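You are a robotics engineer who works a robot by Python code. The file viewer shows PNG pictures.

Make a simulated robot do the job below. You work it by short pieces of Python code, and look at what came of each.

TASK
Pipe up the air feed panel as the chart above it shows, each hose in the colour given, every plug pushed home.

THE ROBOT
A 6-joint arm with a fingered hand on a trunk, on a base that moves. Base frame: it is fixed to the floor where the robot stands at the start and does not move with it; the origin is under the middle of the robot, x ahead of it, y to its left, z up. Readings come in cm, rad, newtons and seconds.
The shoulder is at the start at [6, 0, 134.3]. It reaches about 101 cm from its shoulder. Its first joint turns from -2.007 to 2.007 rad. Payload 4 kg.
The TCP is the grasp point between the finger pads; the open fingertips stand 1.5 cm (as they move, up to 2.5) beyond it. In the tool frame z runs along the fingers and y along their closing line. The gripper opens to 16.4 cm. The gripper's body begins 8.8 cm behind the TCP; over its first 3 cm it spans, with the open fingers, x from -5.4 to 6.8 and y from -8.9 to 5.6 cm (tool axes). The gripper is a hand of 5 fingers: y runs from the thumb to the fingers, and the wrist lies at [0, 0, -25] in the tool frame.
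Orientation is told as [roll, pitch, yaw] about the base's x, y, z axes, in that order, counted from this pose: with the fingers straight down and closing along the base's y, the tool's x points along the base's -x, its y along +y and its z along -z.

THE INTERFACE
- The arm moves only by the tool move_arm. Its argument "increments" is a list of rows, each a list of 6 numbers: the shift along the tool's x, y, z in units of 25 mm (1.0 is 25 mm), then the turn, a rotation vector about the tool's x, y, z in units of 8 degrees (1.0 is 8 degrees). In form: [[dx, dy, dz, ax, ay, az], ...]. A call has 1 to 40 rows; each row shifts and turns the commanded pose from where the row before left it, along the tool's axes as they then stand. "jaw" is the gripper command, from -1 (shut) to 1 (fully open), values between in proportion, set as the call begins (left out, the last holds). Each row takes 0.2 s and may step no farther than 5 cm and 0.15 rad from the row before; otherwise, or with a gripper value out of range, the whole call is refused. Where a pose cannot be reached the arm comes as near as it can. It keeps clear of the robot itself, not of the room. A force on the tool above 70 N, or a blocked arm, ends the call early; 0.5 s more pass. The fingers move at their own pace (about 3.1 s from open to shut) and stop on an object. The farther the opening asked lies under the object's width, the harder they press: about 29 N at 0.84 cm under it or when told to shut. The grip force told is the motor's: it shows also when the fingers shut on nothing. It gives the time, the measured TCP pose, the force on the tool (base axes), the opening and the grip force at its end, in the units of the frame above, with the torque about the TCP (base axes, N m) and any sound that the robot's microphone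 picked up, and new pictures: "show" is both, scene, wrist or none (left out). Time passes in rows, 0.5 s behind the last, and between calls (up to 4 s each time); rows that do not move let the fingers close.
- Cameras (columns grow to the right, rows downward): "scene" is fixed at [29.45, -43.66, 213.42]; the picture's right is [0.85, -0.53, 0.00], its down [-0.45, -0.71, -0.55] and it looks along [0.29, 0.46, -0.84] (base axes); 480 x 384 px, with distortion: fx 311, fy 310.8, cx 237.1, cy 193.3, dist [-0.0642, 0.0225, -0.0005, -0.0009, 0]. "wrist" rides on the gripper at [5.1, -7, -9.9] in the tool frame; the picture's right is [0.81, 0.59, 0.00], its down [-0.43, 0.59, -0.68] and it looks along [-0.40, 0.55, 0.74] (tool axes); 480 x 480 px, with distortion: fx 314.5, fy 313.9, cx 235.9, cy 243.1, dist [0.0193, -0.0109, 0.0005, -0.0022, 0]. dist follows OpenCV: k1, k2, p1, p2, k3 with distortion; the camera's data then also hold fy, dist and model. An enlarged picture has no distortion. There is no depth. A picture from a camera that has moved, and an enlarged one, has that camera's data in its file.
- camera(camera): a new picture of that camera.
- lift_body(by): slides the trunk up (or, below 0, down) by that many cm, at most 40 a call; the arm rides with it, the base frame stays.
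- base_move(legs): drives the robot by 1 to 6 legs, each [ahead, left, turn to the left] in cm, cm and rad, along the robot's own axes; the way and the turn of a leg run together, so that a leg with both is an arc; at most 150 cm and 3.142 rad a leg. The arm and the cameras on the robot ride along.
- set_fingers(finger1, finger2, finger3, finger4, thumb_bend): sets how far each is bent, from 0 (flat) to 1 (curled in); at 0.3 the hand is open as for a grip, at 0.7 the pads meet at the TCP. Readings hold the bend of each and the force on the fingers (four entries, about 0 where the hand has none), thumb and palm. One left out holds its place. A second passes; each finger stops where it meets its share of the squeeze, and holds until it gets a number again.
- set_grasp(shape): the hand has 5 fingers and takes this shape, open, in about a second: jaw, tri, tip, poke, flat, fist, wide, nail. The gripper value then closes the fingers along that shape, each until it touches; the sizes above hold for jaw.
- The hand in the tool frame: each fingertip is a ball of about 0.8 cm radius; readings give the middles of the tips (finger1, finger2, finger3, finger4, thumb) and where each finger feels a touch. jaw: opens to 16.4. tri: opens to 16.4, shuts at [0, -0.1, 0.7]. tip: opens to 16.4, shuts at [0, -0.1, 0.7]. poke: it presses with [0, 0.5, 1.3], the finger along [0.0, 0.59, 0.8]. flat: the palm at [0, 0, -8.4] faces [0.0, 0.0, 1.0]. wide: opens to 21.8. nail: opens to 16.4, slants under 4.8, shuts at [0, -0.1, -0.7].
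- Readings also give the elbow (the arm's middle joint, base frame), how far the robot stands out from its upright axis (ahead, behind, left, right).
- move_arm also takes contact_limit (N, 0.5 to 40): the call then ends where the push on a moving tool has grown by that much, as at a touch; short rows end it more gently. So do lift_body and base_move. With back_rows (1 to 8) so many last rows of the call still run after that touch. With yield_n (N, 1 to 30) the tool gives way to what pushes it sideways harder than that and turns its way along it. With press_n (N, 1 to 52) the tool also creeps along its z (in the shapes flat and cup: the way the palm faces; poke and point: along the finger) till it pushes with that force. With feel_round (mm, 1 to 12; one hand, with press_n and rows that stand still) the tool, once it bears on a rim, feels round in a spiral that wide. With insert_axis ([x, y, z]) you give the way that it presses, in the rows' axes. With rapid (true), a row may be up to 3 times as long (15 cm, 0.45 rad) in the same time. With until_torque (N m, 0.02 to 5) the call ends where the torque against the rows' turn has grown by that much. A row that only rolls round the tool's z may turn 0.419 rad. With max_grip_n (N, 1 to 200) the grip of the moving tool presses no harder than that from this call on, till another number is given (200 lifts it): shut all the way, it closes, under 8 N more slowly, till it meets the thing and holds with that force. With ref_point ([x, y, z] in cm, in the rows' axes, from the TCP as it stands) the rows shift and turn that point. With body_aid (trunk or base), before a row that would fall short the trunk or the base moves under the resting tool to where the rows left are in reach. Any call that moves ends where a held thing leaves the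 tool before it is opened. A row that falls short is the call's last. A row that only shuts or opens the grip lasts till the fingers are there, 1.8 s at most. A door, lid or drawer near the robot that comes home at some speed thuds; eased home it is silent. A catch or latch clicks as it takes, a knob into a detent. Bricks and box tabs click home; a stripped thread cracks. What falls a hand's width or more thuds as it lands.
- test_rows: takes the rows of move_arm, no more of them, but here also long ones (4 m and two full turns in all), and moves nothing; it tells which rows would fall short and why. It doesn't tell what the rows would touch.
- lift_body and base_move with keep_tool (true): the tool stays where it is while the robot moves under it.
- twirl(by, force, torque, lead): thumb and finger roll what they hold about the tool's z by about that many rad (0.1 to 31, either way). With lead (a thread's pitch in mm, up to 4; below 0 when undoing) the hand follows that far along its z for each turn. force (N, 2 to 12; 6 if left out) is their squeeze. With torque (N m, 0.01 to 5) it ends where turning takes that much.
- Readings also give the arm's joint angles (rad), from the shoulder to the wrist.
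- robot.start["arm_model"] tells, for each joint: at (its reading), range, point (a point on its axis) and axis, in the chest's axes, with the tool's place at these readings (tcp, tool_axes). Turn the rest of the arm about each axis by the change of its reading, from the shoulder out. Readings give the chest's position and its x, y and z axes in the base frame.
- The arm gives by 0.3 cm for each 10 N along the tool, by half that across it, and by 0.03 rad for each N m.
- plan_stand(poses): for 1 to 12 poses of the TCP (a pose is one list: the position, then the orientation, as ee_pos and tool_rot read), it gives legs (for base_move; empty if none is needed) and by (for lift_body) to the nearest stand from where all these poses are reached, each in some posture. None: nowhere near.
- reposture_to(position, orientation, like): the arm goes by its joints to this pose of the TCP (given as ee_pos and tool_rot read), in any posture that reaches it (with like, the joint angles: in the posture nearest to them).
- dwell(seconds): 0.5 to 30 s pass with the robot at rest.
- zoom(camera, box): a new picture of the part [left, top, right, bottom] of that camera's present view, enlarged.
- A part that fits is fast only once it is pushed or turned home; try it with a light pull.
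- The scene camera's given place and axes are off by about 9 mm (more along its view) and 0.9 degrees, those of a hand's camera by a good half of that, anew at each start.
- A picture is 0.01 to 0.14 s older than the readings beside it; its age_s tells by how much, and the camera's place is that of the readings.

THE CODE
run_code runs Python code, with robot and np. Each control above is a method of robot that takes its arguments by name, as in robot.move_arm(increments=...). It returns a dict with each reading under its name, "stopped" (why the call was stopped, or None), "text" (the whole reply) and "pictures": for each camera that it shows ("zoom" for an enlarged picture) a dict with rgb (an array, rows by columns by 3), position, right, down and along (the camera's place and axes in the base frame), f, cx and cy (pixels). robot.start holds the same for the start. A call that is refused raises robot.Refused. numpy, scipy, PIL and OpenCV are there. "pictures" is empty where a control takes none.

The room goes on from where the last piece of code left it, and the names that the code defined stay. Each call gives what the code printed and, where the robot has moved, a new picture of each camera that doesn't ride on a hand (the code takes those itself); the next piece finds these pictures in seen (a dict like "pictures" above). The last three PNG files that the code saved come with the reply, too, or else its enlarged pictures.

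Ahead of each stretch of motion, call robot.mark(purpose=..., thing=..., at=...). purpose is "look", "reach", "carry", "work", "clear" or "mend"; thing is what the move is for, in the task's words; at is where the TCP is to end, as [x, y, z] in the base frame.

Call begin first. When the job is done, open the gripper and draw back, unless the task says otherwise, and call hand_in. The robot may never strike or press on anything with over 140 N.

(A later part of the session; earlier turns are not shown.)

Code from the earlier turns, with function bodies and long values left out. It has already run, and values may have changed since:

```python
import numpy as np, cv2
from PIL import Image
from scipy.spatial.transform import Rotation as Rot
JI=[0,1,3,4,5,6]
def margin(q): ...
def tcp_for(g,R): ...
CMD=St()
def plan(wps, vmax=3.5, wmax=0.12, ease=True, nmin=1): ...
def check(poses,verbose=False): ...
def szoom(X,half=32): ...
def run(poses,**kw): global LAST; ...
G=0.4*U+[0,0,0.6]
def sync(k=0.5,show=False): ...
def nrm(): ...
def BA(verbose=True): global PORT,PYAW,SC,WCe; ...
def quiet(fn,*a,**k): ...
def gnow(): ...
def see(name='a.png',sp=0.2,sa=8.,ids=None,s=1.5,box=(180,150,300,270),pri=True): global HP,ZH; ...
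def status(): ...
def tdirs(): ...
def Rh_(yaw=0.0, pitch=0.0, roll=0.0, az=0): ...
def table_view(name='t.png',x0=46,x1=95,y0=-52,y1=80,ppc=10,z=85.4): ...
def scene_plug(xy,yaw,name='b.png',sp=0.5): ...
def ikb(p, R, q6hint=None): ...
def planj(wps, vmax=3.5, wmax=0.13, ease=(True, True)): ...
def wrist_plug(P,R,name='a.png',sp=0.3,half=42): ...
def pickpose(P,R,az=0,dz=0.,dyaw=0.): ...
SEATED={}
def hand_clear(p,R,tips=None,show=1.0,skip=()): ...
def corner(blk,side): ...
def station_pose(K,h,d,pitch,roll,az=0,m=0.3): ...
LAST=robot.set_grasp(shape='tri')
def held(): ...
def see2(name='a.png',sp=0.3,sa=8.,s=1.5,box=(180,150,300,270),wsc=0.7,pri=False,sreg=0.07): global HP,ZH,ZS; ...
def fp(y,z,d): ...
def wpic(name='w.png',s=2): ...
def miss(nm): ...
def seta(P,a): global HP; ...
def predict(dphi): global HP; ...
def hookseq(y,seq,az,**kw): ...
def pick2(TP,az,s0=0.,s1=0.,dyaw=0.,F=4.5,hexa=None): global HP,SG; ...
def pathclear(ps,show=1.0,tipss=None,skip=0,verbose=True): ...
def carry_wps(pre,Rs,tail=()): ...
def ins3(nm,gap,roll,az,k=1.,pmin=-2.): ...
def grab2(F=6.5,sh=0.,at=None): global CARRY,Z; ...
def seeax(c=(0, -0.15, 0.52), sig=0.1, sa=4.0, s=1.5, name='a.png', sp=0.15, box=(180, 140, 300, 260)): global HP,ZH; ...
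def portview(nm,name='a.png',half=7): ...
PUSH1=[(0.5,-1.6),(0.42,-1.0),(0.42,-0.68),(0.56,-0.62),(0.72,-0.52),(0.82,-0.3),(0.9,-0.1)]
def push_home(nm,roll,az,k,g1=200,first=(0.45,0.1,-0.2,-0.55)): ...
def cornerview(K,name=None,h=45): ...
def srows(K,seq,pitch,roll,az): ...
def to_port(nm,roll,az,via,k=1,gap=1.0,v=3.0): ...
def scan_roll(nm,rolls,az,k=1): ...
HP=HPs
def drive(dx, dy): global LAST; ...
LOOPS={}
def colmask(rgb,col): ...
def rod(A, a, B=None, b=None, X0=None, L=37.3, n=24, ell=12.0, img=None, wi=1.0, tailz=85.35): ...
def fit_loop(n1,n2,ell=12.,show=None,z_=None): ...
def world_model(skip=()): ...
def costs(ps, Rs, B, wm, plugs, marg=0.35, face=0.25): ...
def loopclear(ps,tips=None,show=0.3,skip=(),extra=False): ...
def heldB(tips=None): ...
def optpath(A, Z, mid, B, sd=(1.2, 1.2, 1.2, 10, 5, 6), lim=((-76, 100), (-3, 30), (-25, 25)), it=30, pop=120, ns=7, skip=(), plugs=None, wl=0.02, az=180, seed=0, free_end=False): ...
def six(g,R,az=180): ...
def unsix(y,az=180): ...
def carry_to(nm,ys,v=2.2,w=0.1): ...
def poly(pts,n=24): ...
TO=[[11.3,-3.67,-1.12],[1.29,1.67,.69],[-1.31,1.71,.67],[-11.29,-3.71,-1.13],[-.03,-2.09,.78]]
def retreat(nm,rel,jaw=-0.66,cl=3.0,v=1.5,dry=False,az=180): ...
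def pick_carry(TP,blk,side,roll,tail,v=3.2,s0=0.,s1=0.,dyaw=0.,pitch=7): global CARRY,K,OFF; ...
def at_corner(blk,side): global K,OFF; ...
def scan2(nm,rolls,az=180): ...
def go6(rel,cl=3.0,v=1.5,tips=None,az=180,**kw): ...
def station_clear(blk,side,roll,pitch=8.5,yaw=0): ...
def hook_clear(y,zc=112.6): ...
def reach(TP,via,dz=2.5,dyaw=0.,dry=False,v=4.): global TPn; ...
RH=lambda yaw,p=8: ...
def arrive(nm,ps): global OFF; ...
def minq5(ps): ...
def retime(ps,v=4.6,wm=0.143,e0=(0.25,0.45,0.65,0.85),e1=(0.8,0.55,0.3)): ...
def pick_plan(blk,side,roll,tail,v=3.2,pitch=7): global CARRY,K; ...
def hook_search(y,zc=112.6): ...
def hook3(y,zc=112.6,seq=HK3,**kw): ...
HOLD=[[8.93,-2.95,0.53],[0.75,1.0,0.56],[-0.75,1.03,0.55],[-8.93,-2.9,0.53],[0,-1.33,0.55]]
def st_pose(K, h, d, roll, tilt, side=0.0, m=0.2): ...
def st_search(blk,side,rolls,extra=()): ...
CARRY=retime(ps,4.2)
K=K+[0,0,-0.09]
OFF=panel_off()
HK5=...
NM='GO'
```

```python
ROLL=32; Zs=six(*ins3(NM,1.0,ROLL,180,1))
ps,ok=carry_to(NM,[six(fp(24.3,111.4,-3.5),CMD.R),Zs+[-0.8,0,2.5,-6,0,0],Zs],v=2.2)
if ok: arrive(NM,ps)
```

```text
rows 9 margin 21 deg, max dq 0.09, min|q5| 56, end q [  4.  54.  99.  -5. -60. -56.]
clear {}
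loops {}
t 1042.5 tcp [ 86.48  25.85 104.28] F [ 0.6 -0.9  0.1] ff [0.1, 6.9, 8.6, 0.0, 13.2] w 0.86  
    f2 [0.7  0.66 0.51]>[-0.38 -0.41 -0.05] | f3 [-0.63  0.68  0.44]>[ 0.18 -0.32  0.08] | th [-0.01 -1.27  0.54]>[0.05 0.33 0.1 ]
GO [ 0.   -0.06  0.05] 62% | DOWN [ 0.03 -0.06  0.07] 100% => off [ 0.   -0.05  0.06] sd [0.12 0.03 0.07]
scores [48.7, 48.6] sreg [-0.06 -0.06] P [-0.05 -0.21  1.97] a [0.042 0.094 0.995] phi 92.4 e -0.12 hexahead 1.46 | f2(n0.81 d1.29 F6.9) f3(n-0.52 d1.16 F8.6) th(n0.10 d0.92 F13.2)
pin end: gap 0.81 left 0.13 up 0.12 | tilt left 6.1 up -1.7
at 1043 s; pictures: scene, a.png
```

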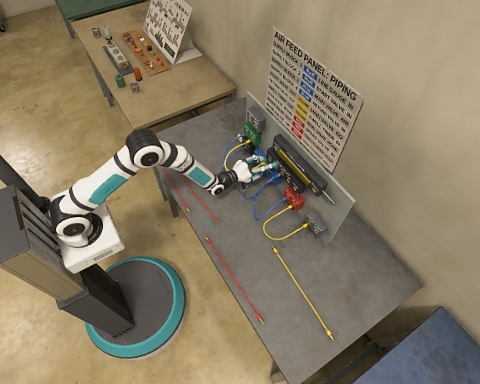

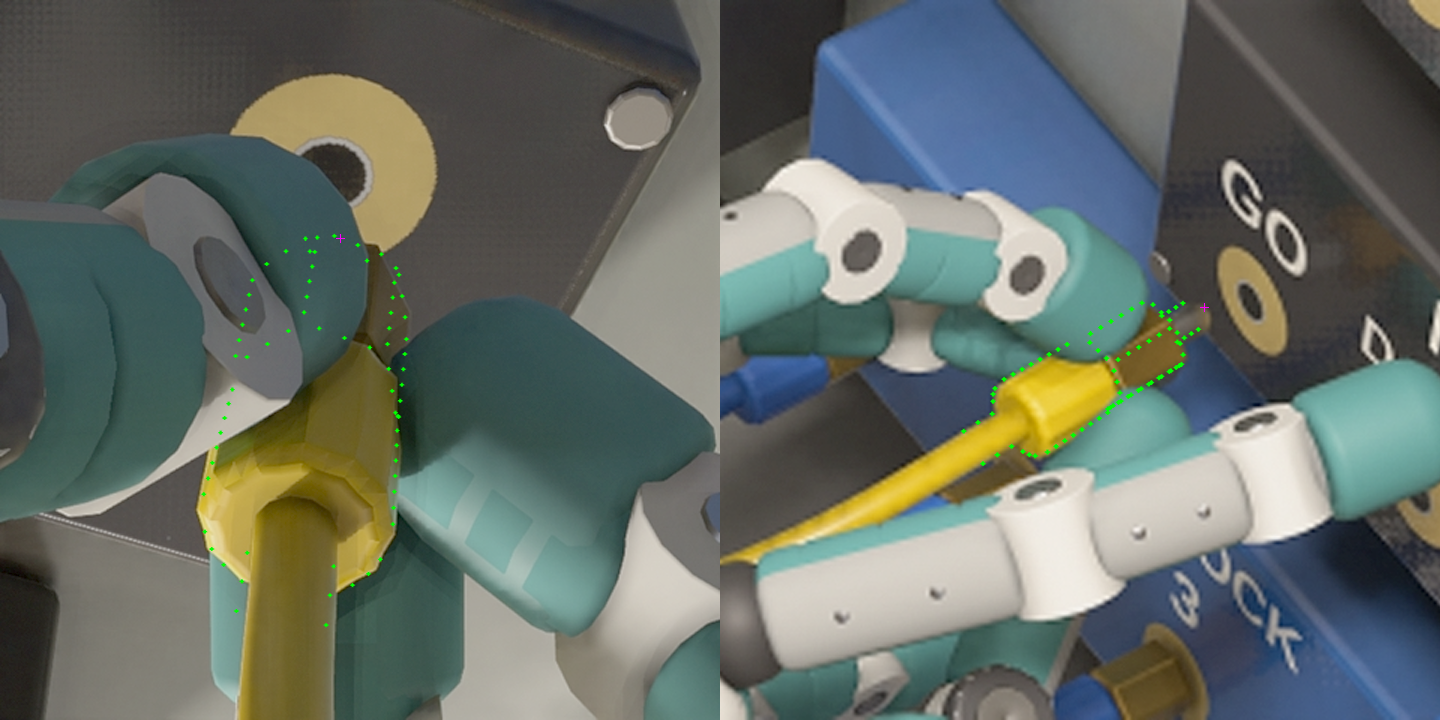

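```python
g,R=ins3(NM,0.4,ROLL,180,1); print(six(g,R)); quiet(run,plan([(g,R)],1.0,0.06,False)); status(); im=see2(sp=.1,sa=3); miss(NM); wpic()
g,R=ins3(NM,-1.3,ROLL,180,1); print(hand_clear(tcp_for(g,R)-OFF,R,None,0.6))
Image.fromarray(cv2.resize(szoom(np.array([80,30,102.]),30)['rgb'],None,fx=2,fy=2,interpolation=cv2.INTER_CUBIC)).save('b.png')
```

```text
[ 87.603  25.796 104.068  32.      0.845  -5.847]
t 1044.3 tcp [ 87.    26.02 104.18] F [-0.8  0.  -0.3] ff [0.1, 6.9, 8.7, 0.1, 13.9] w 0.94  
scores [50.6, 50.5] sreg [-0.02 -0.07] P [-0.13 -0.19  1.97] a [0.017 0.084 0.996] phi 91.0 e -0.15 hexahead 1.48 | f2(n0.81 d1.20 F6.9) f3(n-0.48 d1.11 F8.7) th(n0.14 d0.96 F13.9)
pin end: gap 0.40 left -0.05 up 0.09 | tilt left -1.2 up 0.9
{'f2-MAIN': 0.32, 'f3-MAIN': 0.33, 'th-MAIN': 0.39, 'f1-SUPPLY': 0.47}
at 1044 s; pictures: scene, a.png, w.png, b.png
```

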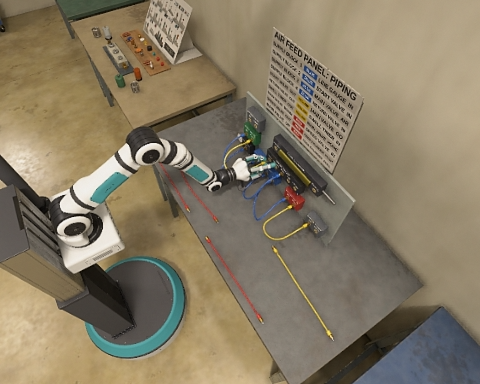

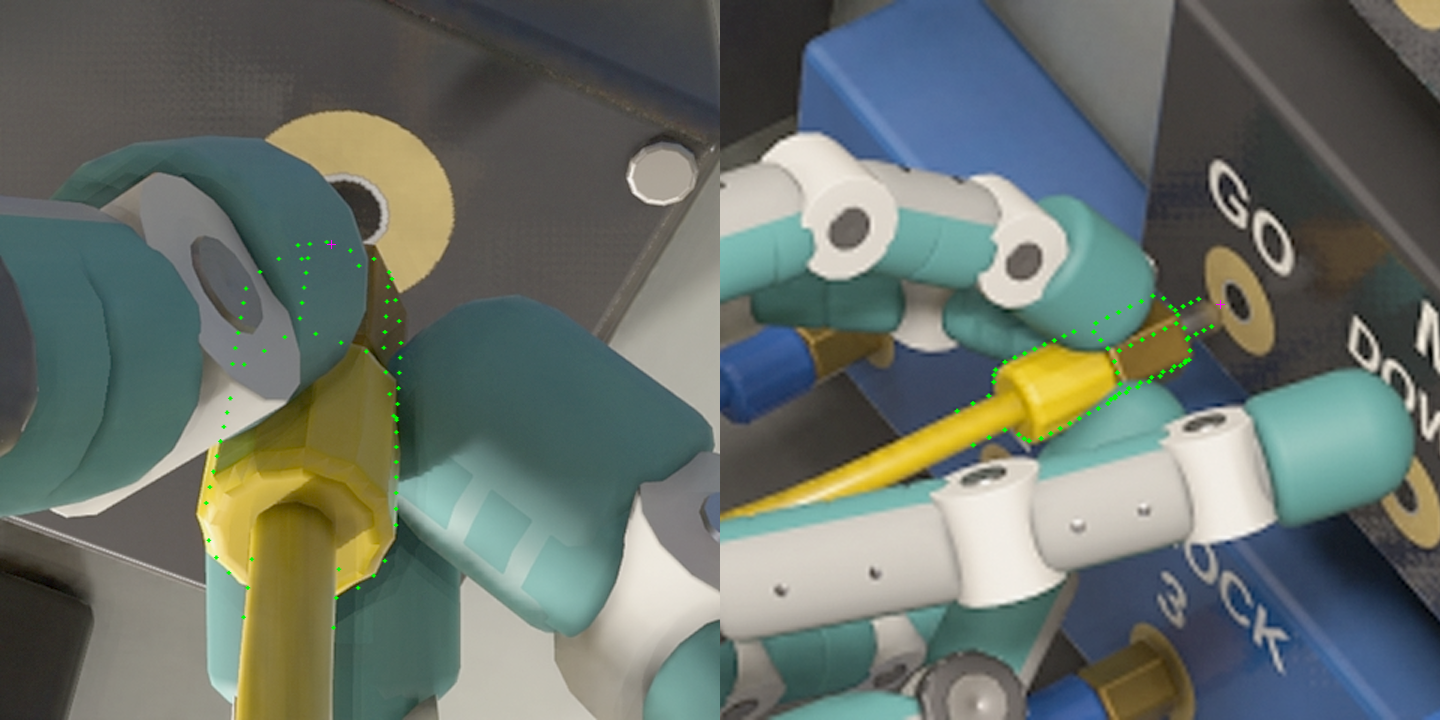

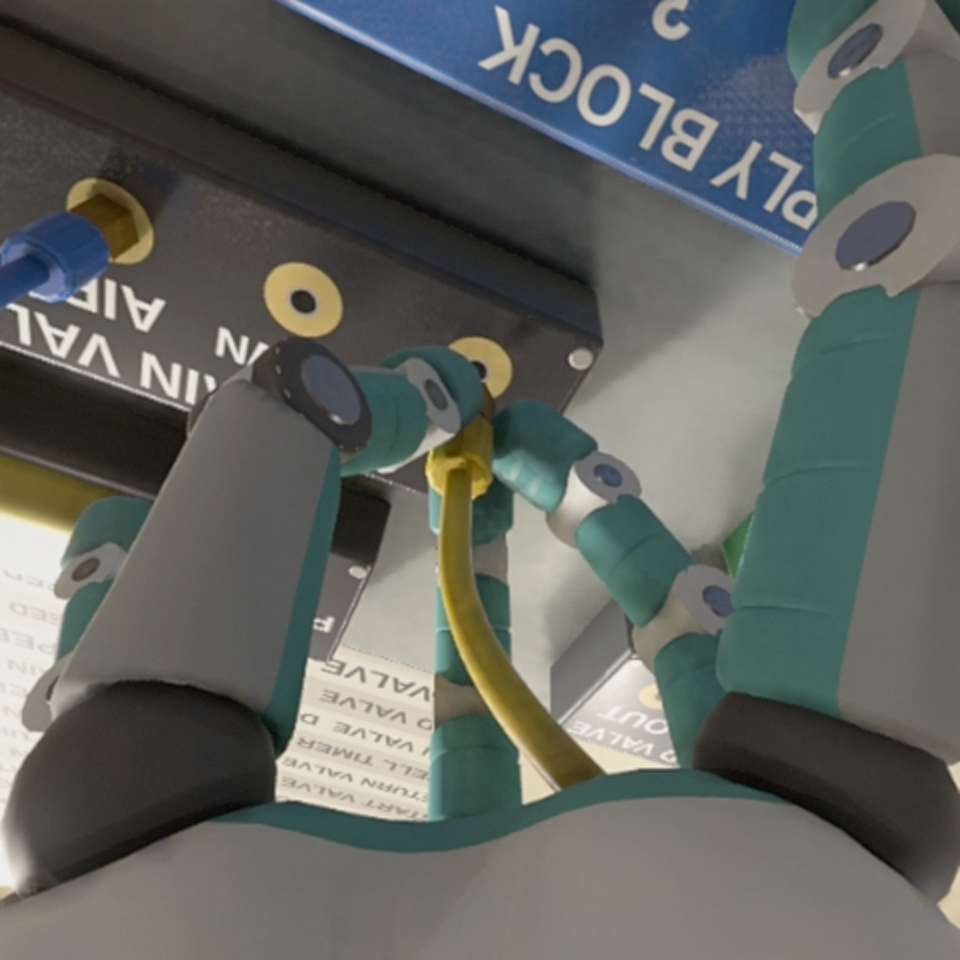

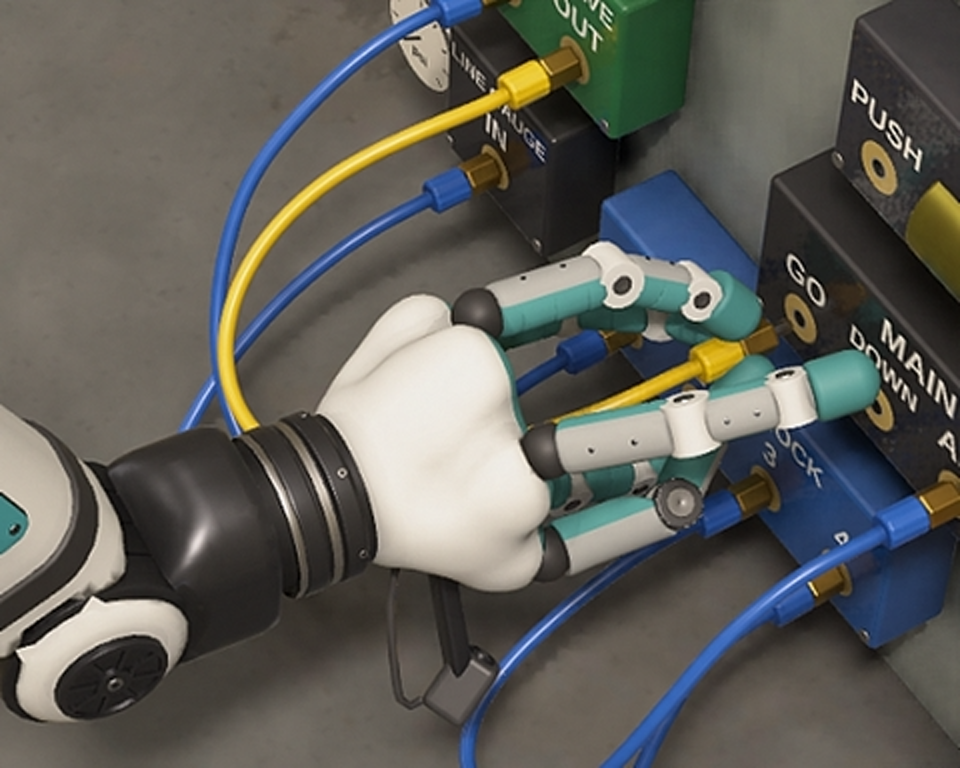

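```python
seta([-0.1,-0.2,1.97],[0.025,0.088,1]); ok=push_home(NM,ROLL,180,1,first=(0.1,-0.2,-0.55)); print(ok); portview(NM,half=10)
```

```text
t 1045.5 tcp [ 87.94  26.02 104.15] F [-4.2 -0.9  0.2] ff [0.0, 13.3, 17.4, 0.0, 25.9] w 0.95  
t 1046.8 tcp [ 88.99  26.03 104.15] F [-10.7   0.2   0.9] ff [0.0, 14.9, 19.6, 0.0, 29.3] w 0.99  ['heard: snap']
t 1047.5 tcp [ 89.19  26.04 104.15] F [-14.6  -0.2   1.8] ff [0.0, 15.1, 20.3, 0.0, 29.6] w 1.01  
t 1048.3 tcp [ 88.3   26.02 104.15] F [4.7 1.  1.3] ff [0.0, 13.2, 18.1, 0.1, 27.1] w 1.01  
gap at the pull -0.90
True
at 1048 s; pictures: scene, a.png
```

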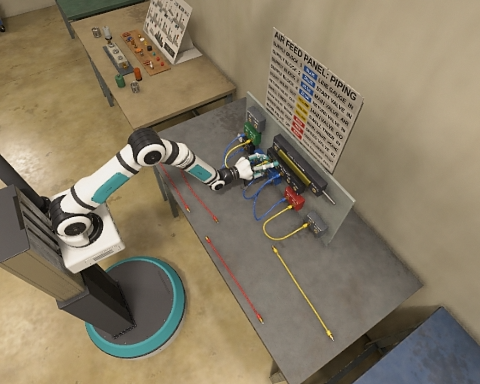

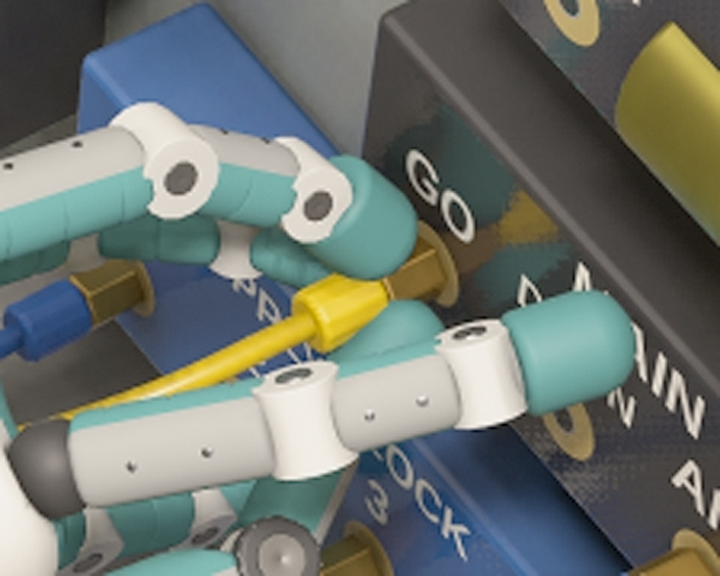

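```python
SEATED['GO']='yellow'; LOOPS[('START_OUT','GO')]=rod(PORT['START_OUT']-3*nrm(),-nrm(),PORT['GO']-3*nrm(),-nrm(),ell=14)
retreat(NM,[(-1.0,-0.55,0.9,0,0,0),(-2.6,-1.7,2.9,0,3,0),(-4.8,-2.4,5.6,-3,9,2),(-7.5,-2.4,9.5,-10,19,4)]); wpic(); table_view()
```

```text
rows 11 margin 21 deg, max dq 0.09, min|q5| 30, end q [  6.  28. 113. -11. -30. -61.]
clear {'th-plug GO': (0.31, 0)}
loops {'pa-GO': (-2.71, 'row 0', 'palm', '10cm'), 'f1-GO': (-1.26, 'row 4', 'f12', '9cm')}
t 1049.5 tcp [ 88.45  26.03 104.15] F [ 0.2 -0.1  0.3] ff [0.0, 0.0, 0.1, 0.0, 0.0] w 2.74  
t 1054.9 tcp [ 81.    23.6  113.82] F [-0.2 -0.4  0. ] ff [0.0, 0.1, 0.0, 0.0, 0.1] w 2.74
at 1055 s; pictures: scene, w.png, t.png
```

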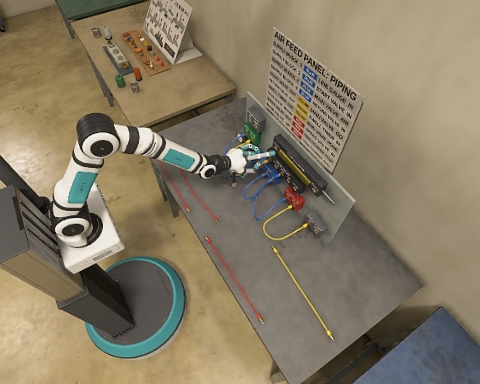

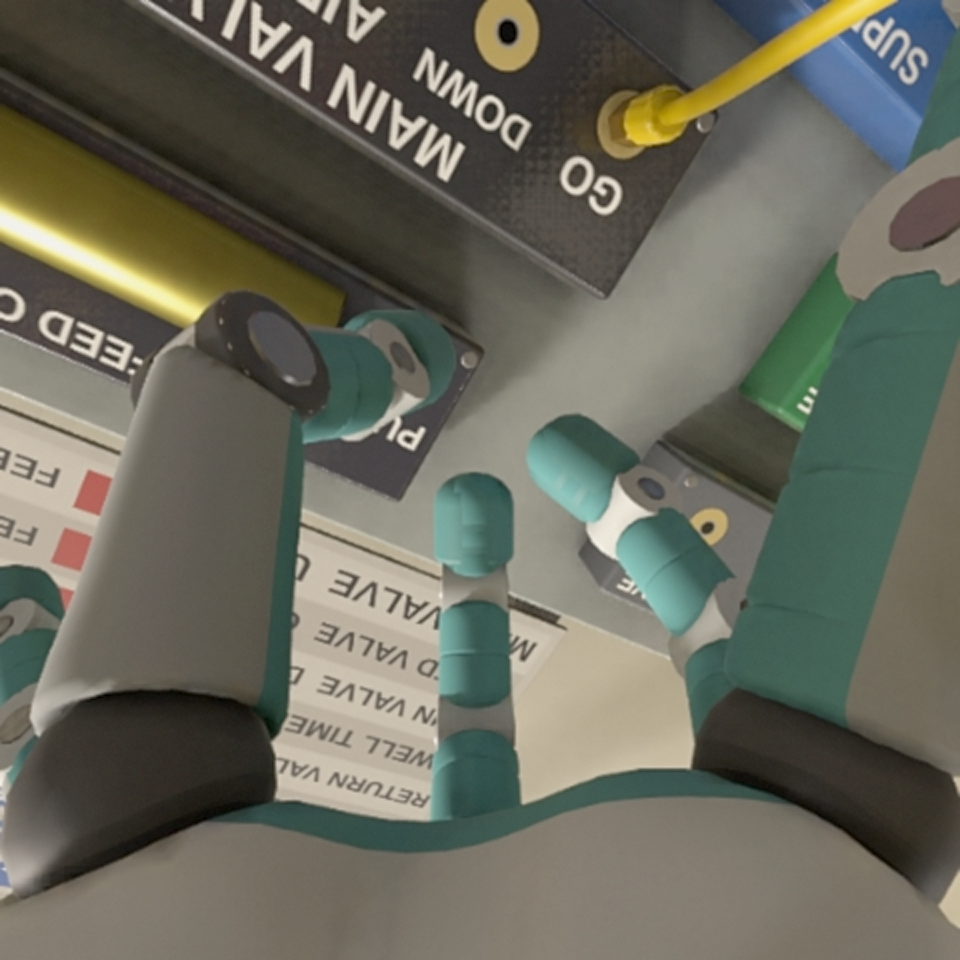

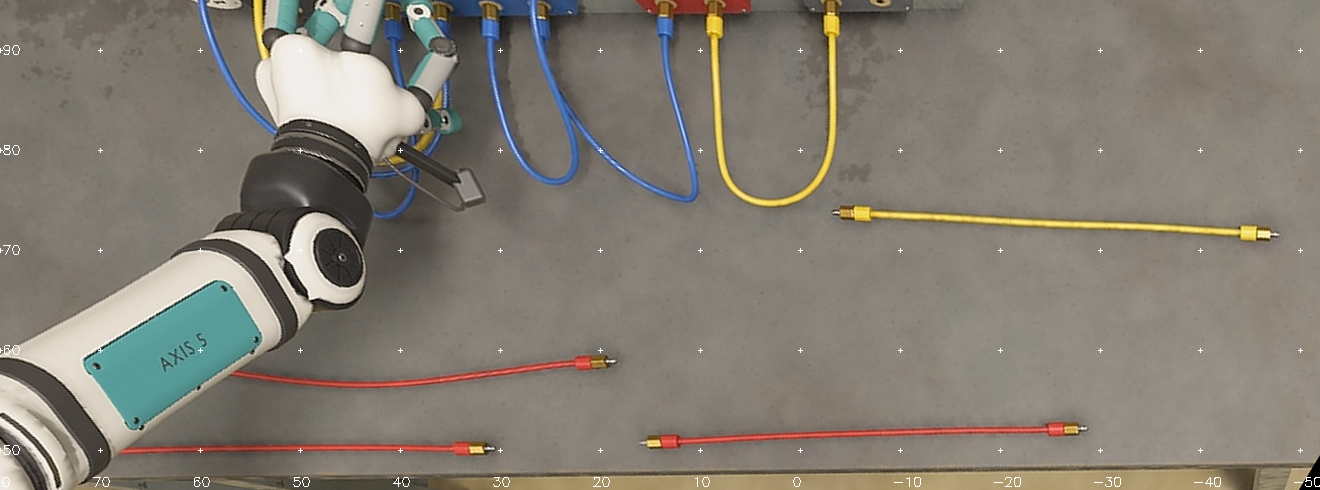

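```python
COL='red'; TP=scene_plug((58.8,19.3),-85)
Kc=corner('SPEED','R')+OFF
for r_,p_ in ((12,9),(12,10.5),(18,9.5)):
    ps=srows(Kc,[(0.8,-2.6)]+PUSH1+[(.95,.2),(.95,.45)],p_,r_,0); print(r_,p_,np.degrees(ikb(*ps[-1])[0][JI]).round(0),end=' '); pathclear(ps,0.6,(HOLD,)); loopclear(ps,HOLD)
for y,ro,ya in ((24.4,10,0),(24.4,14,0),(24.2,12,3),(39.7,0,5),(39.7,-4,5)):
    ps=[(tcp_for(fp(y,112.6+z,d),Rh_(pitch=p,yaw=ya,roll=ro,az=0)),Rh_(pitch=p,yaw=ya,roll=ro,az=0)) for z,d,p,_,_ in HK5]; print('hook',y,ro,ya,end=' '); pathclear(ps,0.6,(HOLD,)); loopclear(ps,HOLD)
HPs=HP; HP=(np.array([0.03,-0.24,1.85]),Rot.from_euler('y',-88,degrees=True).as_matrix()); scan2('DOWN',(58,62,66,70,75),0); scan2('SPEED_IN',(-60,-45,-30,-15),0); HP=HPs
```

```text
scene plug [58.85 19.12 85.72] yaw -86.4 score 51.3
12 9 [ -6.  36.  95.  10. -33.  94.] clear {'f4-SPEED': (-0.0, 9), 'th-SPEED': (0.2, 3), 'f3-SPEED': (0.22, 9)}
loops {}
12 10.5 [ -6.  35.  95.  11. -30.  93.] clear {'f4-SPEED': (0.17, 9), 'th-SPEED': (0.2, 3), 'f3-SPEED': (0.22, 9)}
loops {}
18 9.5 [ -6.  36.  95.  10. -32. 100.] clear {'f4-SPEED': (-0.07, 9), 'f3-SPEED': (0.22, 8), 'th-SPEED': (0.28, 3)}
loops {}
hook 24.4 10 0 clear {'f1-CYL': (-0.11, 1), 'f3-MAIN': (0.01, 1), 'f4-MAIN': (0.07, 2)}
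loops {}
hook 24.4 14 0 clear {'f1-CYL': (-0.12, 1), 'f3-MAIN': (-0.01, 1), 'f4-MAIN': (0.39, 2)}
loops {}
hook 24.2 12 3 clear {'f1-CYL': (-0.08, 1), 'f3-MAIN': (-0.05, 1), 'f4-MAIN': (0.31, 2), 'f2-BARREL': (0.42, 8), 'f4-plug GO': (0.51, 2), 'f2-BARREL2': (0.55, 3)}
loops {}
hook 39.7 0 5 clear {'f3-START': (0.01, 1), 'f1-SPEED': (0.08, 2), 'f4-plug START_OUT': (0.1, 3), 'f4-START': (0.38, 2), 'f2-SPEED': (0.51, 2)}
loops {'f4-START_OUT': (-0.52, 'row 0', 'f42', '4cm')}
hook 39.7 -4 5 clear {'f4-plug START_OUT': (-0.3, 7), 'f3-START': (0.06, 1), 'f1-SPEED': (0.13, 2), 'f4-START': (0.42, 2), 'f2-SPEED': (0.44, 2)}
loops {'f4-START_OUT': (-0.95, 'row 0', 'f42', '4cm')}
58 [  9.  57.  93. -14. -60. 155.] m17 {'f2-plug AIR': 0.12, 'f1-BARREL': 0.5, 'f1-BARREL2': 0.5} loops {'f4-GO': (-1.32, 'row 0', 'f42', '7cm'), 'f2-AIR': (-0.77, 'row 0', 'f22', '6cm'), 'pa-AIR': (-0.13, 'row 0', 'palm', '9cm')}
62 [  9.  57.  93. -14. -60. 159.] m13 {'f2-plug AIR': 0.42, 'f1-BARREL2': 0.77} loops {'f4-GO': (-1.08, 'row 0', 'f42', '7cm'), 'f2-AIR': (-0.46, 'row 0', 'f22', '6cm'), 'pa-AIR': (-0.15, 'row 0', 'palm', '9cm')}
66 [  9.  58.  93. -14. -60. 163.] m9 {'f2-plug AIR': 0.72} loops {'f4-GO': (-0.75, 'row 0', 'f42', '7cm'), 'pa-AIR': (-0.16, 'row 0', 'palm', '9cm'), 'f2-AIR': (-0.13, 'row 0', 'f22', '6cm')}
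70 [  9.  58.  93. -14. -60. 167.] m5 {} loops {'f4-GO': (-0.41, 'row 0', 'f42', '6cm'), 'pa-AIR': (-0.18, 'row 0', 'palm', '9cm'), 'f2-AIR': (0.19, 'row 0', 'f22', '7cm')}
75 [  9.  58.  93. -14. -61. 172.] m0 {} loops {'pa-AIR': (-0.19, 'row 0', 'palm', '9cm'), 'f4-GO': (-0.03, 'row 0', 'f42', '6cm')}
-60 [-15.  45.  96.  20. -52.  17.] m29 {} loops {}
-45 [-14.  44.  96.  20. -51.  33.] m30 {} loops {}
-30 [-14.  44.  97.  19. -51.  48.] m30 {'f4-plug START_OUT': -0.89} loops {'f4-START_OUT': (-0.94, 'row 0', 'f40', '1cm')}
-15 [-14.  44.  97.  18. -50.  64.] m31 {'f4-plug START_IN': 0.57} loops {}
at 1055 s; pictures: b.png
```

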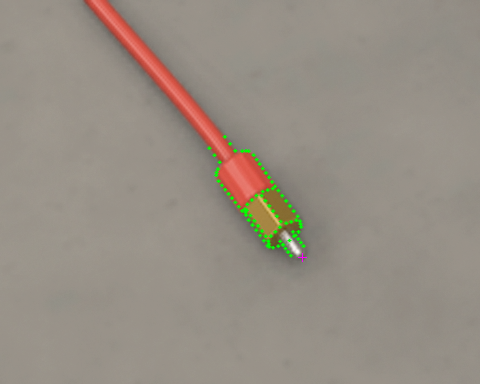

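```python
AZ=0
def hook_rows(y,seq,zc=112.6,roll0=0.,yaw0=0.,az=None):
    az=AZ if az is None else az; sg=1 if az==180 else -1; out=[]
    for z,d,p,ya,ro in seq: R=Rh_(pitch=p,yaw=yaw0+sg*ya,roll=roll0+sg*ro,az=az); out.append((tcp_for(fp(y,zc+z,d),R),R))
    return out
def hookg(y,seq,roll0=0.,yaw0=0.,zc=112.6,tol=-0.03):
    ps=hook_rows(y,seq,zc,roll0,yaw0)
    if pathclear(ps,0.4,(HOLD,))<tol: raise RuntimeError('not clear')
    quiet(run,ps,jaw=-1,max_grip_n=7.5); status(); tdirs()
    sg=1 if AZ==180 else -1; seta([-0.02*sg,-0.2,1.75],[-0.03*sg,0.0,1]); return seeax(sa=6)
def to_hookg(y,first,via,pre_rows=(),dphi=0,roll0=0.,yaw0=0.,zc=112.6,jaw=-0.95):
    # first: the row (z,d,pitch,yaw,roll) where the hand stops to be measured
    if dphi: predict(dphi)
    pe,Re=hook_rows(y,[first],zc,roll0,yaw0)[0]; ge=pe+Re@G; p0,R0_=CMD.p.copy(),CMD.R.copy()
    robot.mark(purpose='work',thing=COL+' hose plug: straighten in the fingers under the block edge',at=list(map(float,fp(y,zc-0.4,-2.4))))
    if len(pre_rows): CMD.p,CMD.R=pre_rows[-1]
    try: ps=list(pre_rows)+plan([(gnow()-1.6*nrm()+[0,0,0.25],CMD.R.copy())]+[(fp(*v),Re) for v in via]+[(fp(y,zc+first[0],-1.9),Re),(ge,Re)],2.2,0.11,True)
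    finally: CMD.p,CMD.R=p0,R0_
    c=pathclear(ps,0.5,(HOLD,),skip=len(pre_rows)+1); loopclear(ps,HOLD)
    if c<0 or quiet(check,ps)<0.02: raise RuntimeError('clearance')
    quiet(run,ps,jaw=jaw,max_grip_n=7); status(); tdirs()
def reach(TP,via,dz=2.5,dyaw=0.,dry=False,v=4.):
    g,R=pickpose(*TP,AZ,dz,dyaw); ps,m,_,_=planj([(np.array(a,float),u) for a,u in via]+[(g+[0,0,5.5],0.98),(g,R)],v,0.14); ps=retime(ps,v,0.14,(0.4,0.75),(0.75,0.5,0.3)); m=check(ps); c=pathclear(ps,2,(TO,)); lc=loopclear(ps,TO,1.0)
    g0,R0_=pickpose(*TP,AZ,0,dyaw); p=tcp_for(g0,R0_); print('at the pick: margin %.0f'%np.degrees(margin(ikb(p,R0_)[0])),'spare tips',[(p+R0_@np.array(t))[:2].round(1).tolist() for t in (TO[0],HOLD[0],TO[3],HOLD[3])],end=' '); loopclear([(p+OFF,R0_)],HOLD,0.5)
    if dry or m<0.02 or c<0.5 or min([v_[0] for v_ in lc.values()],default=1)<-0.5: print('not run'); return TP
    robot.mark(purpose='reach',thing=COL+' hose plug',at=list(map(float,g0)))
    quiet(run,ps,jaw=-0.66); status(); sync(0.6); return wrist_plug(*TP)
def pick_plan(blk,side,roll,tail,v=3.2,pitch=7):
    global CARRY,K
    K=corner(blk,side)+OFF; pre,Rs=station_pose(K,0.8,-2.6,pitch,roll,AZ,m=0.2)
    ps,m,c1,c2=planj(carry_wps(pre,Rs,[(np.array(g,float),u) for g,u in tail]),v,0.14); CARRY=retime(ps,v,0.14); m=check(CARRY); c=pathclear(CARRY,1.5,(HOLD,),skip=4); loopclear(CARRY[3:],HOLD)
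    return m>0.02 and c>0.3
def carry_to(nm,ys,v=2.2,w=0.1):
    ps=plan([unsix(y,AZ) for y in ys],v,w,True); m=check(ps); c=pathclear(ps,0.6,(None,),skip=2); loopclear(ps)
    return ps,(m>0.02 and c>0.05)
for y,r0 in ((36.5,-8),(36.5,-12),(36.2,-6),(36.8,-12)):
    ps=hook_rows(y,HK5,roll0=r0); print(y,r0,end=' '); pathclear(ps,0.6,(HOLD,)); loopclear(ps,HOLD)
TP=reach(TP,[((72,21,113),0.2),((62,20,104),0.65)],dry=True)
```

```text
36.5 -8 clear {'f1-SPEED': (0.16, 0), 'f2-SPEED': (0.35, 2), 'th-START': (0.45, 1)}
loops {}
36.5 -12 clear {'f1-SPEED': (0.19, 0), 'f2-SPEED': (0.28, 2), 'th-START': (0.4, 1)}
loops {}
36.2 -6 clear {'f1-SPEED': (0.14, 0), 'f2-SPEED': (0.48, 3), 'th-START': (0.52, 1)}
loops {}
36.8 -12 clear {'f1-SPEED': (0.19, 0), 'f2-SPEED': (0.24, 2), 'th-START': (0.4, 1)}
loops {}
rows 37 margin 5 end q [  9.  40. 108.  -0.  32. 167.] table 6.8 2.4 face 6.5 21.5
rows 34 margin 5 deg, max dq 0.21, min|q5| 1, end q [  9.  40. 108.  -0.  32. 167.]
clear {}
loops {}
at the pick: margin 5 spare tips [[62.9, 9.6], [62.0, 11.9], [61.6, 32.2], [60.9, 29.7]] loops {}
not run
at 1055 s; pictures: none, as the robot has not moved
```

```python
TP=reach(TP,[((73,21,114),0.18),((63,20,106),0.6)],dyaw=3); wpic(); print('short' in LAST['text'])
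im=fit_loop('START_OUT','GO',ell=14,z_=szoom(np.array([80,33,101.]),40)); Image.fromarray(im).save('b.png'); print(LOOPS[('START_OUT','GO')][::3].round(1).tolist())
```

```text
rows 37 margin 8 end q [  9.  40. 108.  -0.  32. 164.] table 6.7 2.4 face 6.5 21.2
rows 34 margin 8 deg, max dq 0.19, min|q5| 1, end q [  9.  40. 108.  -0.  32. 164.]
clear {}
loops {}
at the pick: margin 8 spare tips [[63.5, 9.8], [62.5, 12.1], [60.9, 32.3], [60.4, 29.8]] loops {}
t 1062.1 tcp [58.55 20.65 89.  ] F [-0.2 -0.2  0.6] ff [0.0, 0.0, 0.0, 0.0, 0.0] w 2.74  
wrist plug [58.92 19.24 85.76] d [0.07 0.12 0.04] yaw -85.4 score 47.5 meas-cmd [-0.06  0.03 -0.03]
False
[[87.2, 40.2, 104.0], [82.6, 40.1, 103.1], [78.3, 39.2, 101.6], [74.8, 36.7, 100.0], [73.3, 32.4, 99.4], [74.8, 28.2, 100.2], [78.4, 25.9, 101.8], [82.7, 25.4, 103.3], [87.3, 25.7, 104.0]]
at 1062 s; pictures: scene, a.png, w.png, b.png
```

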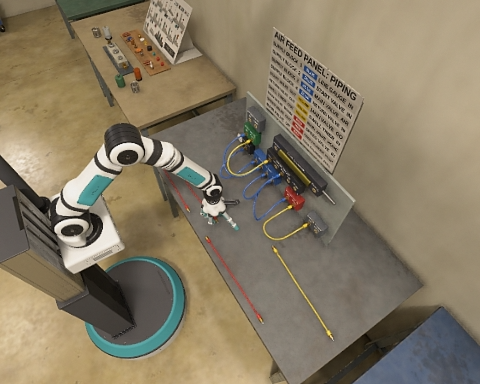

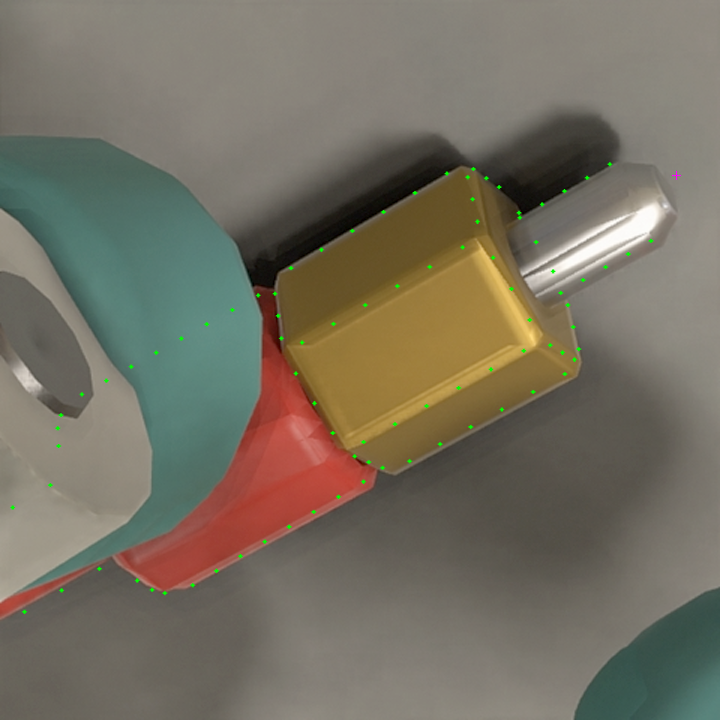

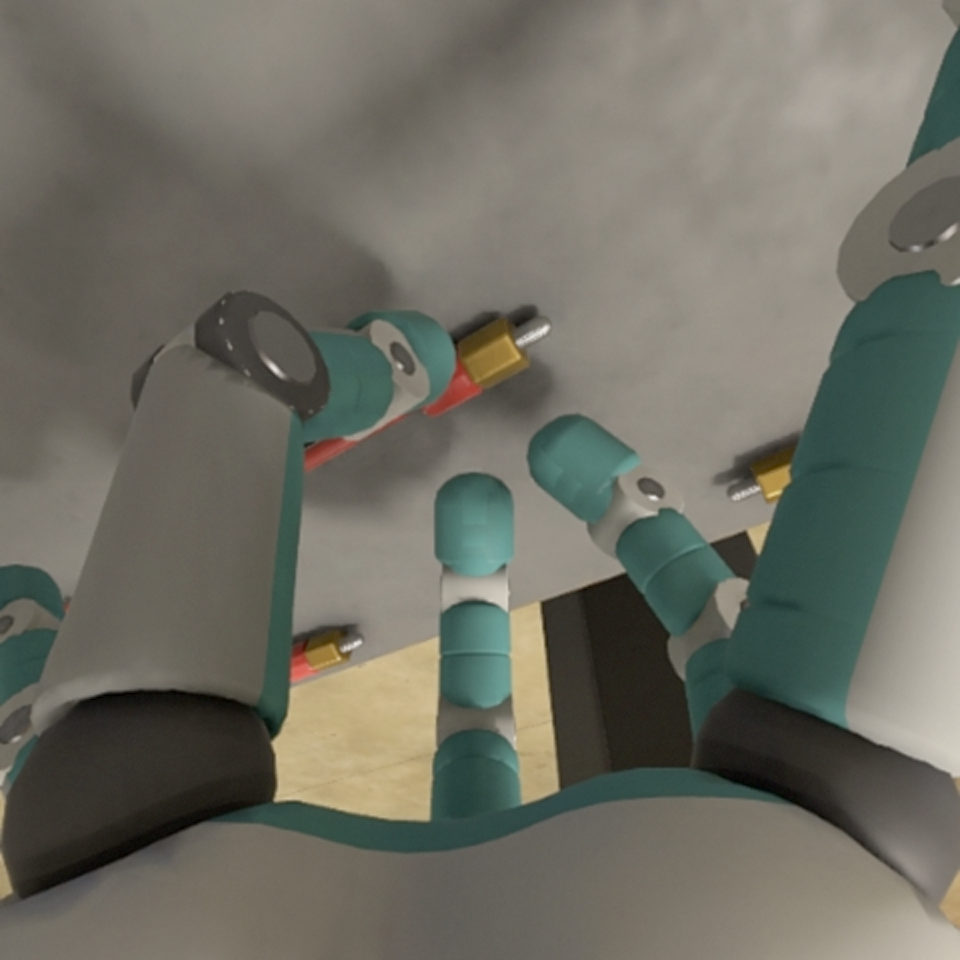

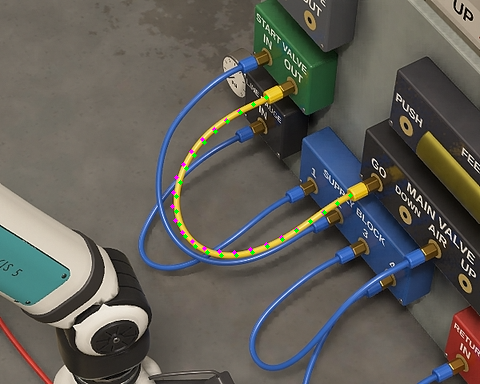

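```python
TP=(TP[0]+[-0.08,0.03,0],TP[1]); pick2(TP,AZ,dyaw=3); OFF=np.array([0.0,-0.05,0.08])
ok=pick_plan('SPEED','R',12,[((62,26,103),0.75),((68,31.5,113.5),0.92),((78,34.5,119.5),0.99)],v=3.6); print(ok)
print([ six(p+R_@G,R_,0).round(0).tolist() for p,R_ in CARRY[::3]])
```

```text
touch at 85.88 [0.1, 0.5, 0.0, 0.1, 2.1, 0.1] [0.1, 0.4, 3.2]     f2 [1.28 1.71 0.63]>[-0.33  0.09  0.97] | f3 [-1.33  1.75  0.57]>None | th [-0.02 -2.13  0.58]>[-0.22 -0.21  0.99]
rows 25 margin 3 end q [ -7.  32. 103.  10. -38.  95.] table 1.1 24.8 face 4.5 1.0
rows 24 margin 3 deg, max dq 0.16, min|q5| 3, end q [ -7.  32. 103.  10. -38.  95.]
clear {}
loops {}
True
[[59.0, 21.0, 87.0, 76.0, 90.0, -7.0], [59.0, 21.0, 90.0, 69.0, 81.0, -7.0], [58.0, 23.0, 93.0, 53.0, 62.0, -9.0], [59.0, 24.0, 96.0, 37.0, 44.0, -9.0], [62.0, 26.0, 104.0, 23.0, 26.0, -7.0], [67.0, 31.0, 112.0, 15.0, 15.0, -3.0], [75.0, 34.0, 118.0, 12.0, 9.0, -1.0], [85.0, 35.0, 121.0, 12.0, 7.0, -0.0]]
at 1063 s; pictures: scene
```

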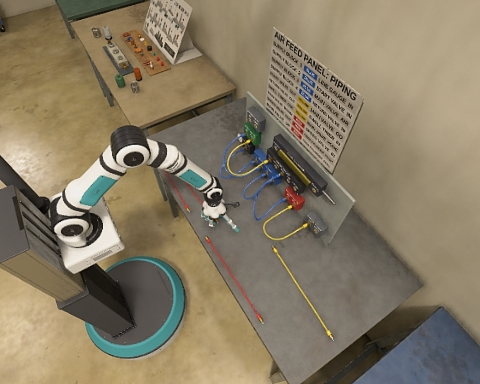

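```python
ok=pick_plan('SPEED','R',12,[((64,26,103),0.72),((71,31.5,113.5),0.92),((79,34.5,119.5),0.99)],v=3.6)
if ok:
    ok=grab2(); print(ok,'short' in LAST['text'])
    if ok and 'short' not in LAST['text']: at_corner('SPEED','R')
table_view(x0=50,y0=0,y1=65,ppc=16)
```

```text
rows 24 margin 5 end q [ -7.  32. 103.  10. -38.  95.] table 1.1 24.8 face 4.6 1.0
rows 23 margin 5 deg, max dq 0.16, min|q5| 3, end q [ -7.  32. 103.  10. -38.  95.]
clear {}
loops {}
t 1064.5 tcp [58.52 20.79 86.5 ] F [ 0.2 -0.3  3.3] ff [0.0, 3.1, 0.5, 0.0, 2.9] w 1.51  
    f2 [0.82 1.24 0.58]>[-0.01 -0.42  0.58] | f3 [-0.93  1.33  0.54]>[ 0.08 -0.85  0.05] | th [ 0.   -1.33  0.65]>[-0.08  0.27  0.28]
odd pinch
False False
at 1064 s; pictures: scene, t.png
```

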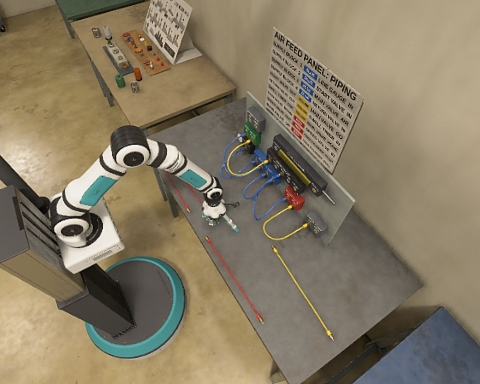

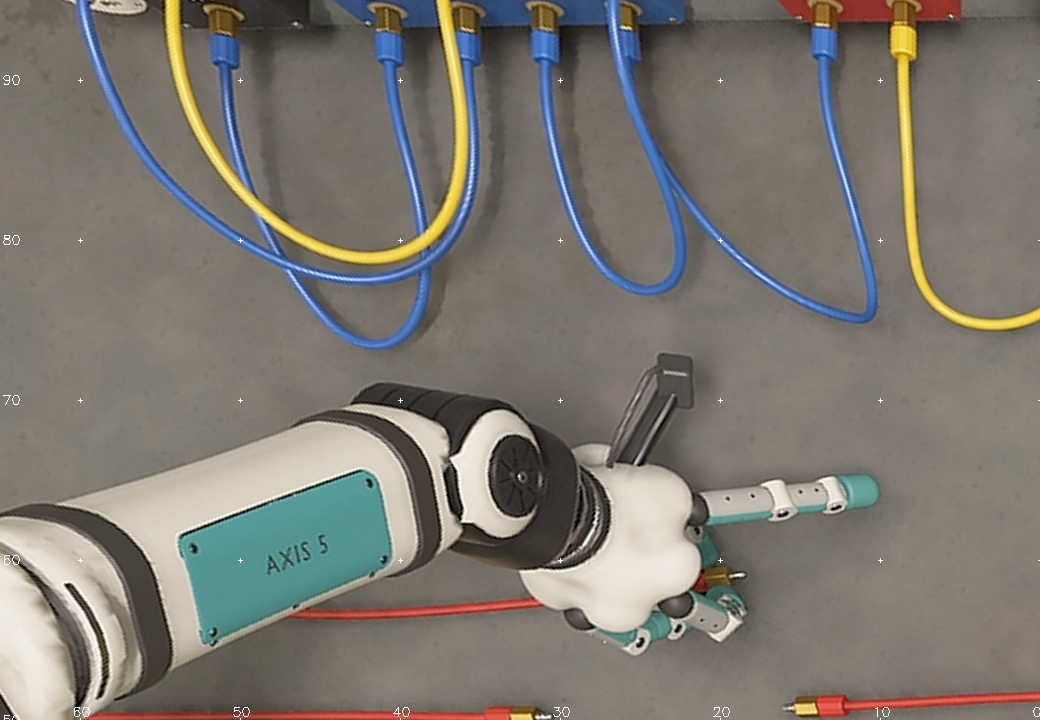

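```python
quiet(run,[(CMD.p.copy(),CMD.R.copy())]); status(); tdirs(); im=see(sp=0.15,sa=5,pri=False)
```

```text
t 1065.2 tcp [58.52 20.79 86.5 ] F [ 0.4 -0.6  1.3] ff [0.0, 3.4, 1.8, 0.1, 6.3] w 1.55  
    f2 [0.81 1.11 0.67]>[ 0.   -0.52 -0.14] | f3 [-0.82  1.19  0.52]>[ 0.07 -0.67  0.03] | th [ 0.01 -1.34  0.58]>[-0.11  0.39  0.15]
scores [45.3, 45.3, 45.3] P [ 1.54 -0.31  0.85] a [ 0.999 -0.037 -0.008] phi -0.5 e 0.28 hexahead 1.54 | f2(n-0.19 d1.40 F3.4) f3(n-0.35 d1.45 F1.8) th(n-0.29 d1.13 F6.3)
at 1065 s; pictures: scene, a.png
```

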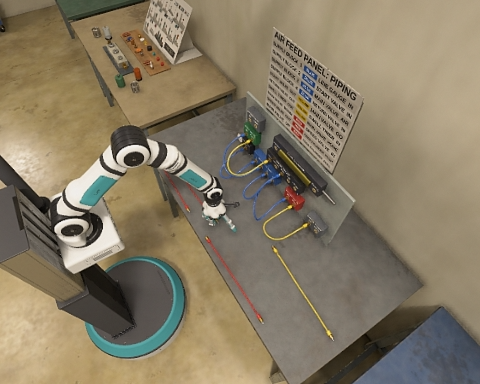

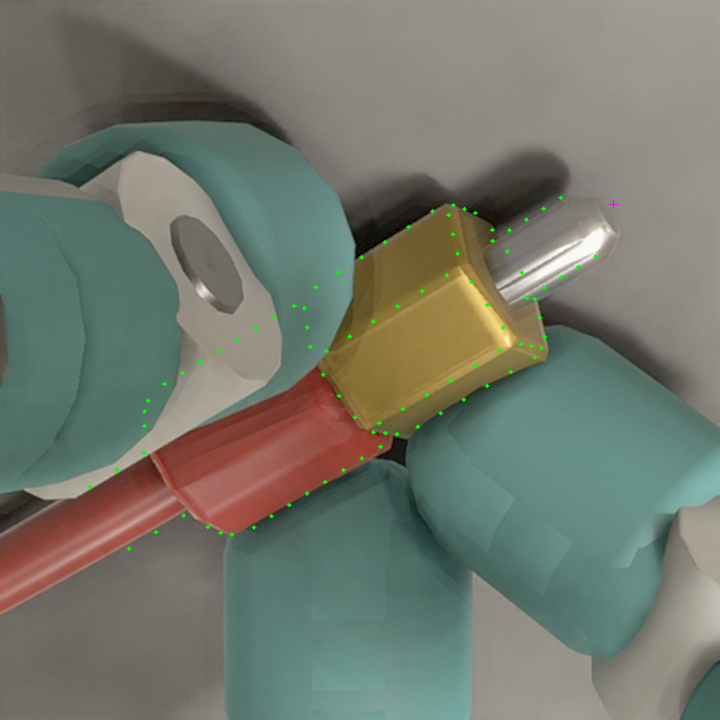

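```python
robot.mark(purpose='carry',thing='red hose plug',at=list(map(float,CARRY[-1][0]))); quiet(run,CARRY); status(); tdirs(); print(held(),'short' in LAST['text'])
if held() and 'short' not in LAST['text']: at_corner('SPEED','R')
table_view(x0=50,y0=0,y1=65,ppc=16)
```

```text
t 1070.9 tcp [ 87.11  35.35 120.75] F [-0.4 -0.8 -0.4] ff [0.0, 3.3, 2.4, 0.1, 5.6] w 1.45  
    f2 [0.81 1.11 0.67]>[ 0.02 -0.63 -0.03] | f3 [-0.77  1.1   0.5 ]>[ 0.03 -0.57  0.18] | th [ 0.   -1.45  0.6 ]>[0.01 0.65 0.  ]
True False
SPEED_IN [-0.11  0.18  0.16] 100% | PUSH [-0.07  0.34  0.2 ] 100% => off [-0.    0.19  0.08] sd [0.06 0.04 0.06]
scores [67.7, 67.6] sreg [-0.01  0.01] P [ 1.54 -0.31  0.97] a [ 1.    -0.023  0.001] phi 0.1 e 0.38 hexahead 1.53 | f2(n-0.30 d1.43 F3.3) f3(n-0.47 d1.43 F2.4) th(n-0.37 d1.24 F5.6)
at 1071 s; pictures: scene, a.png, b.png, t.png
```

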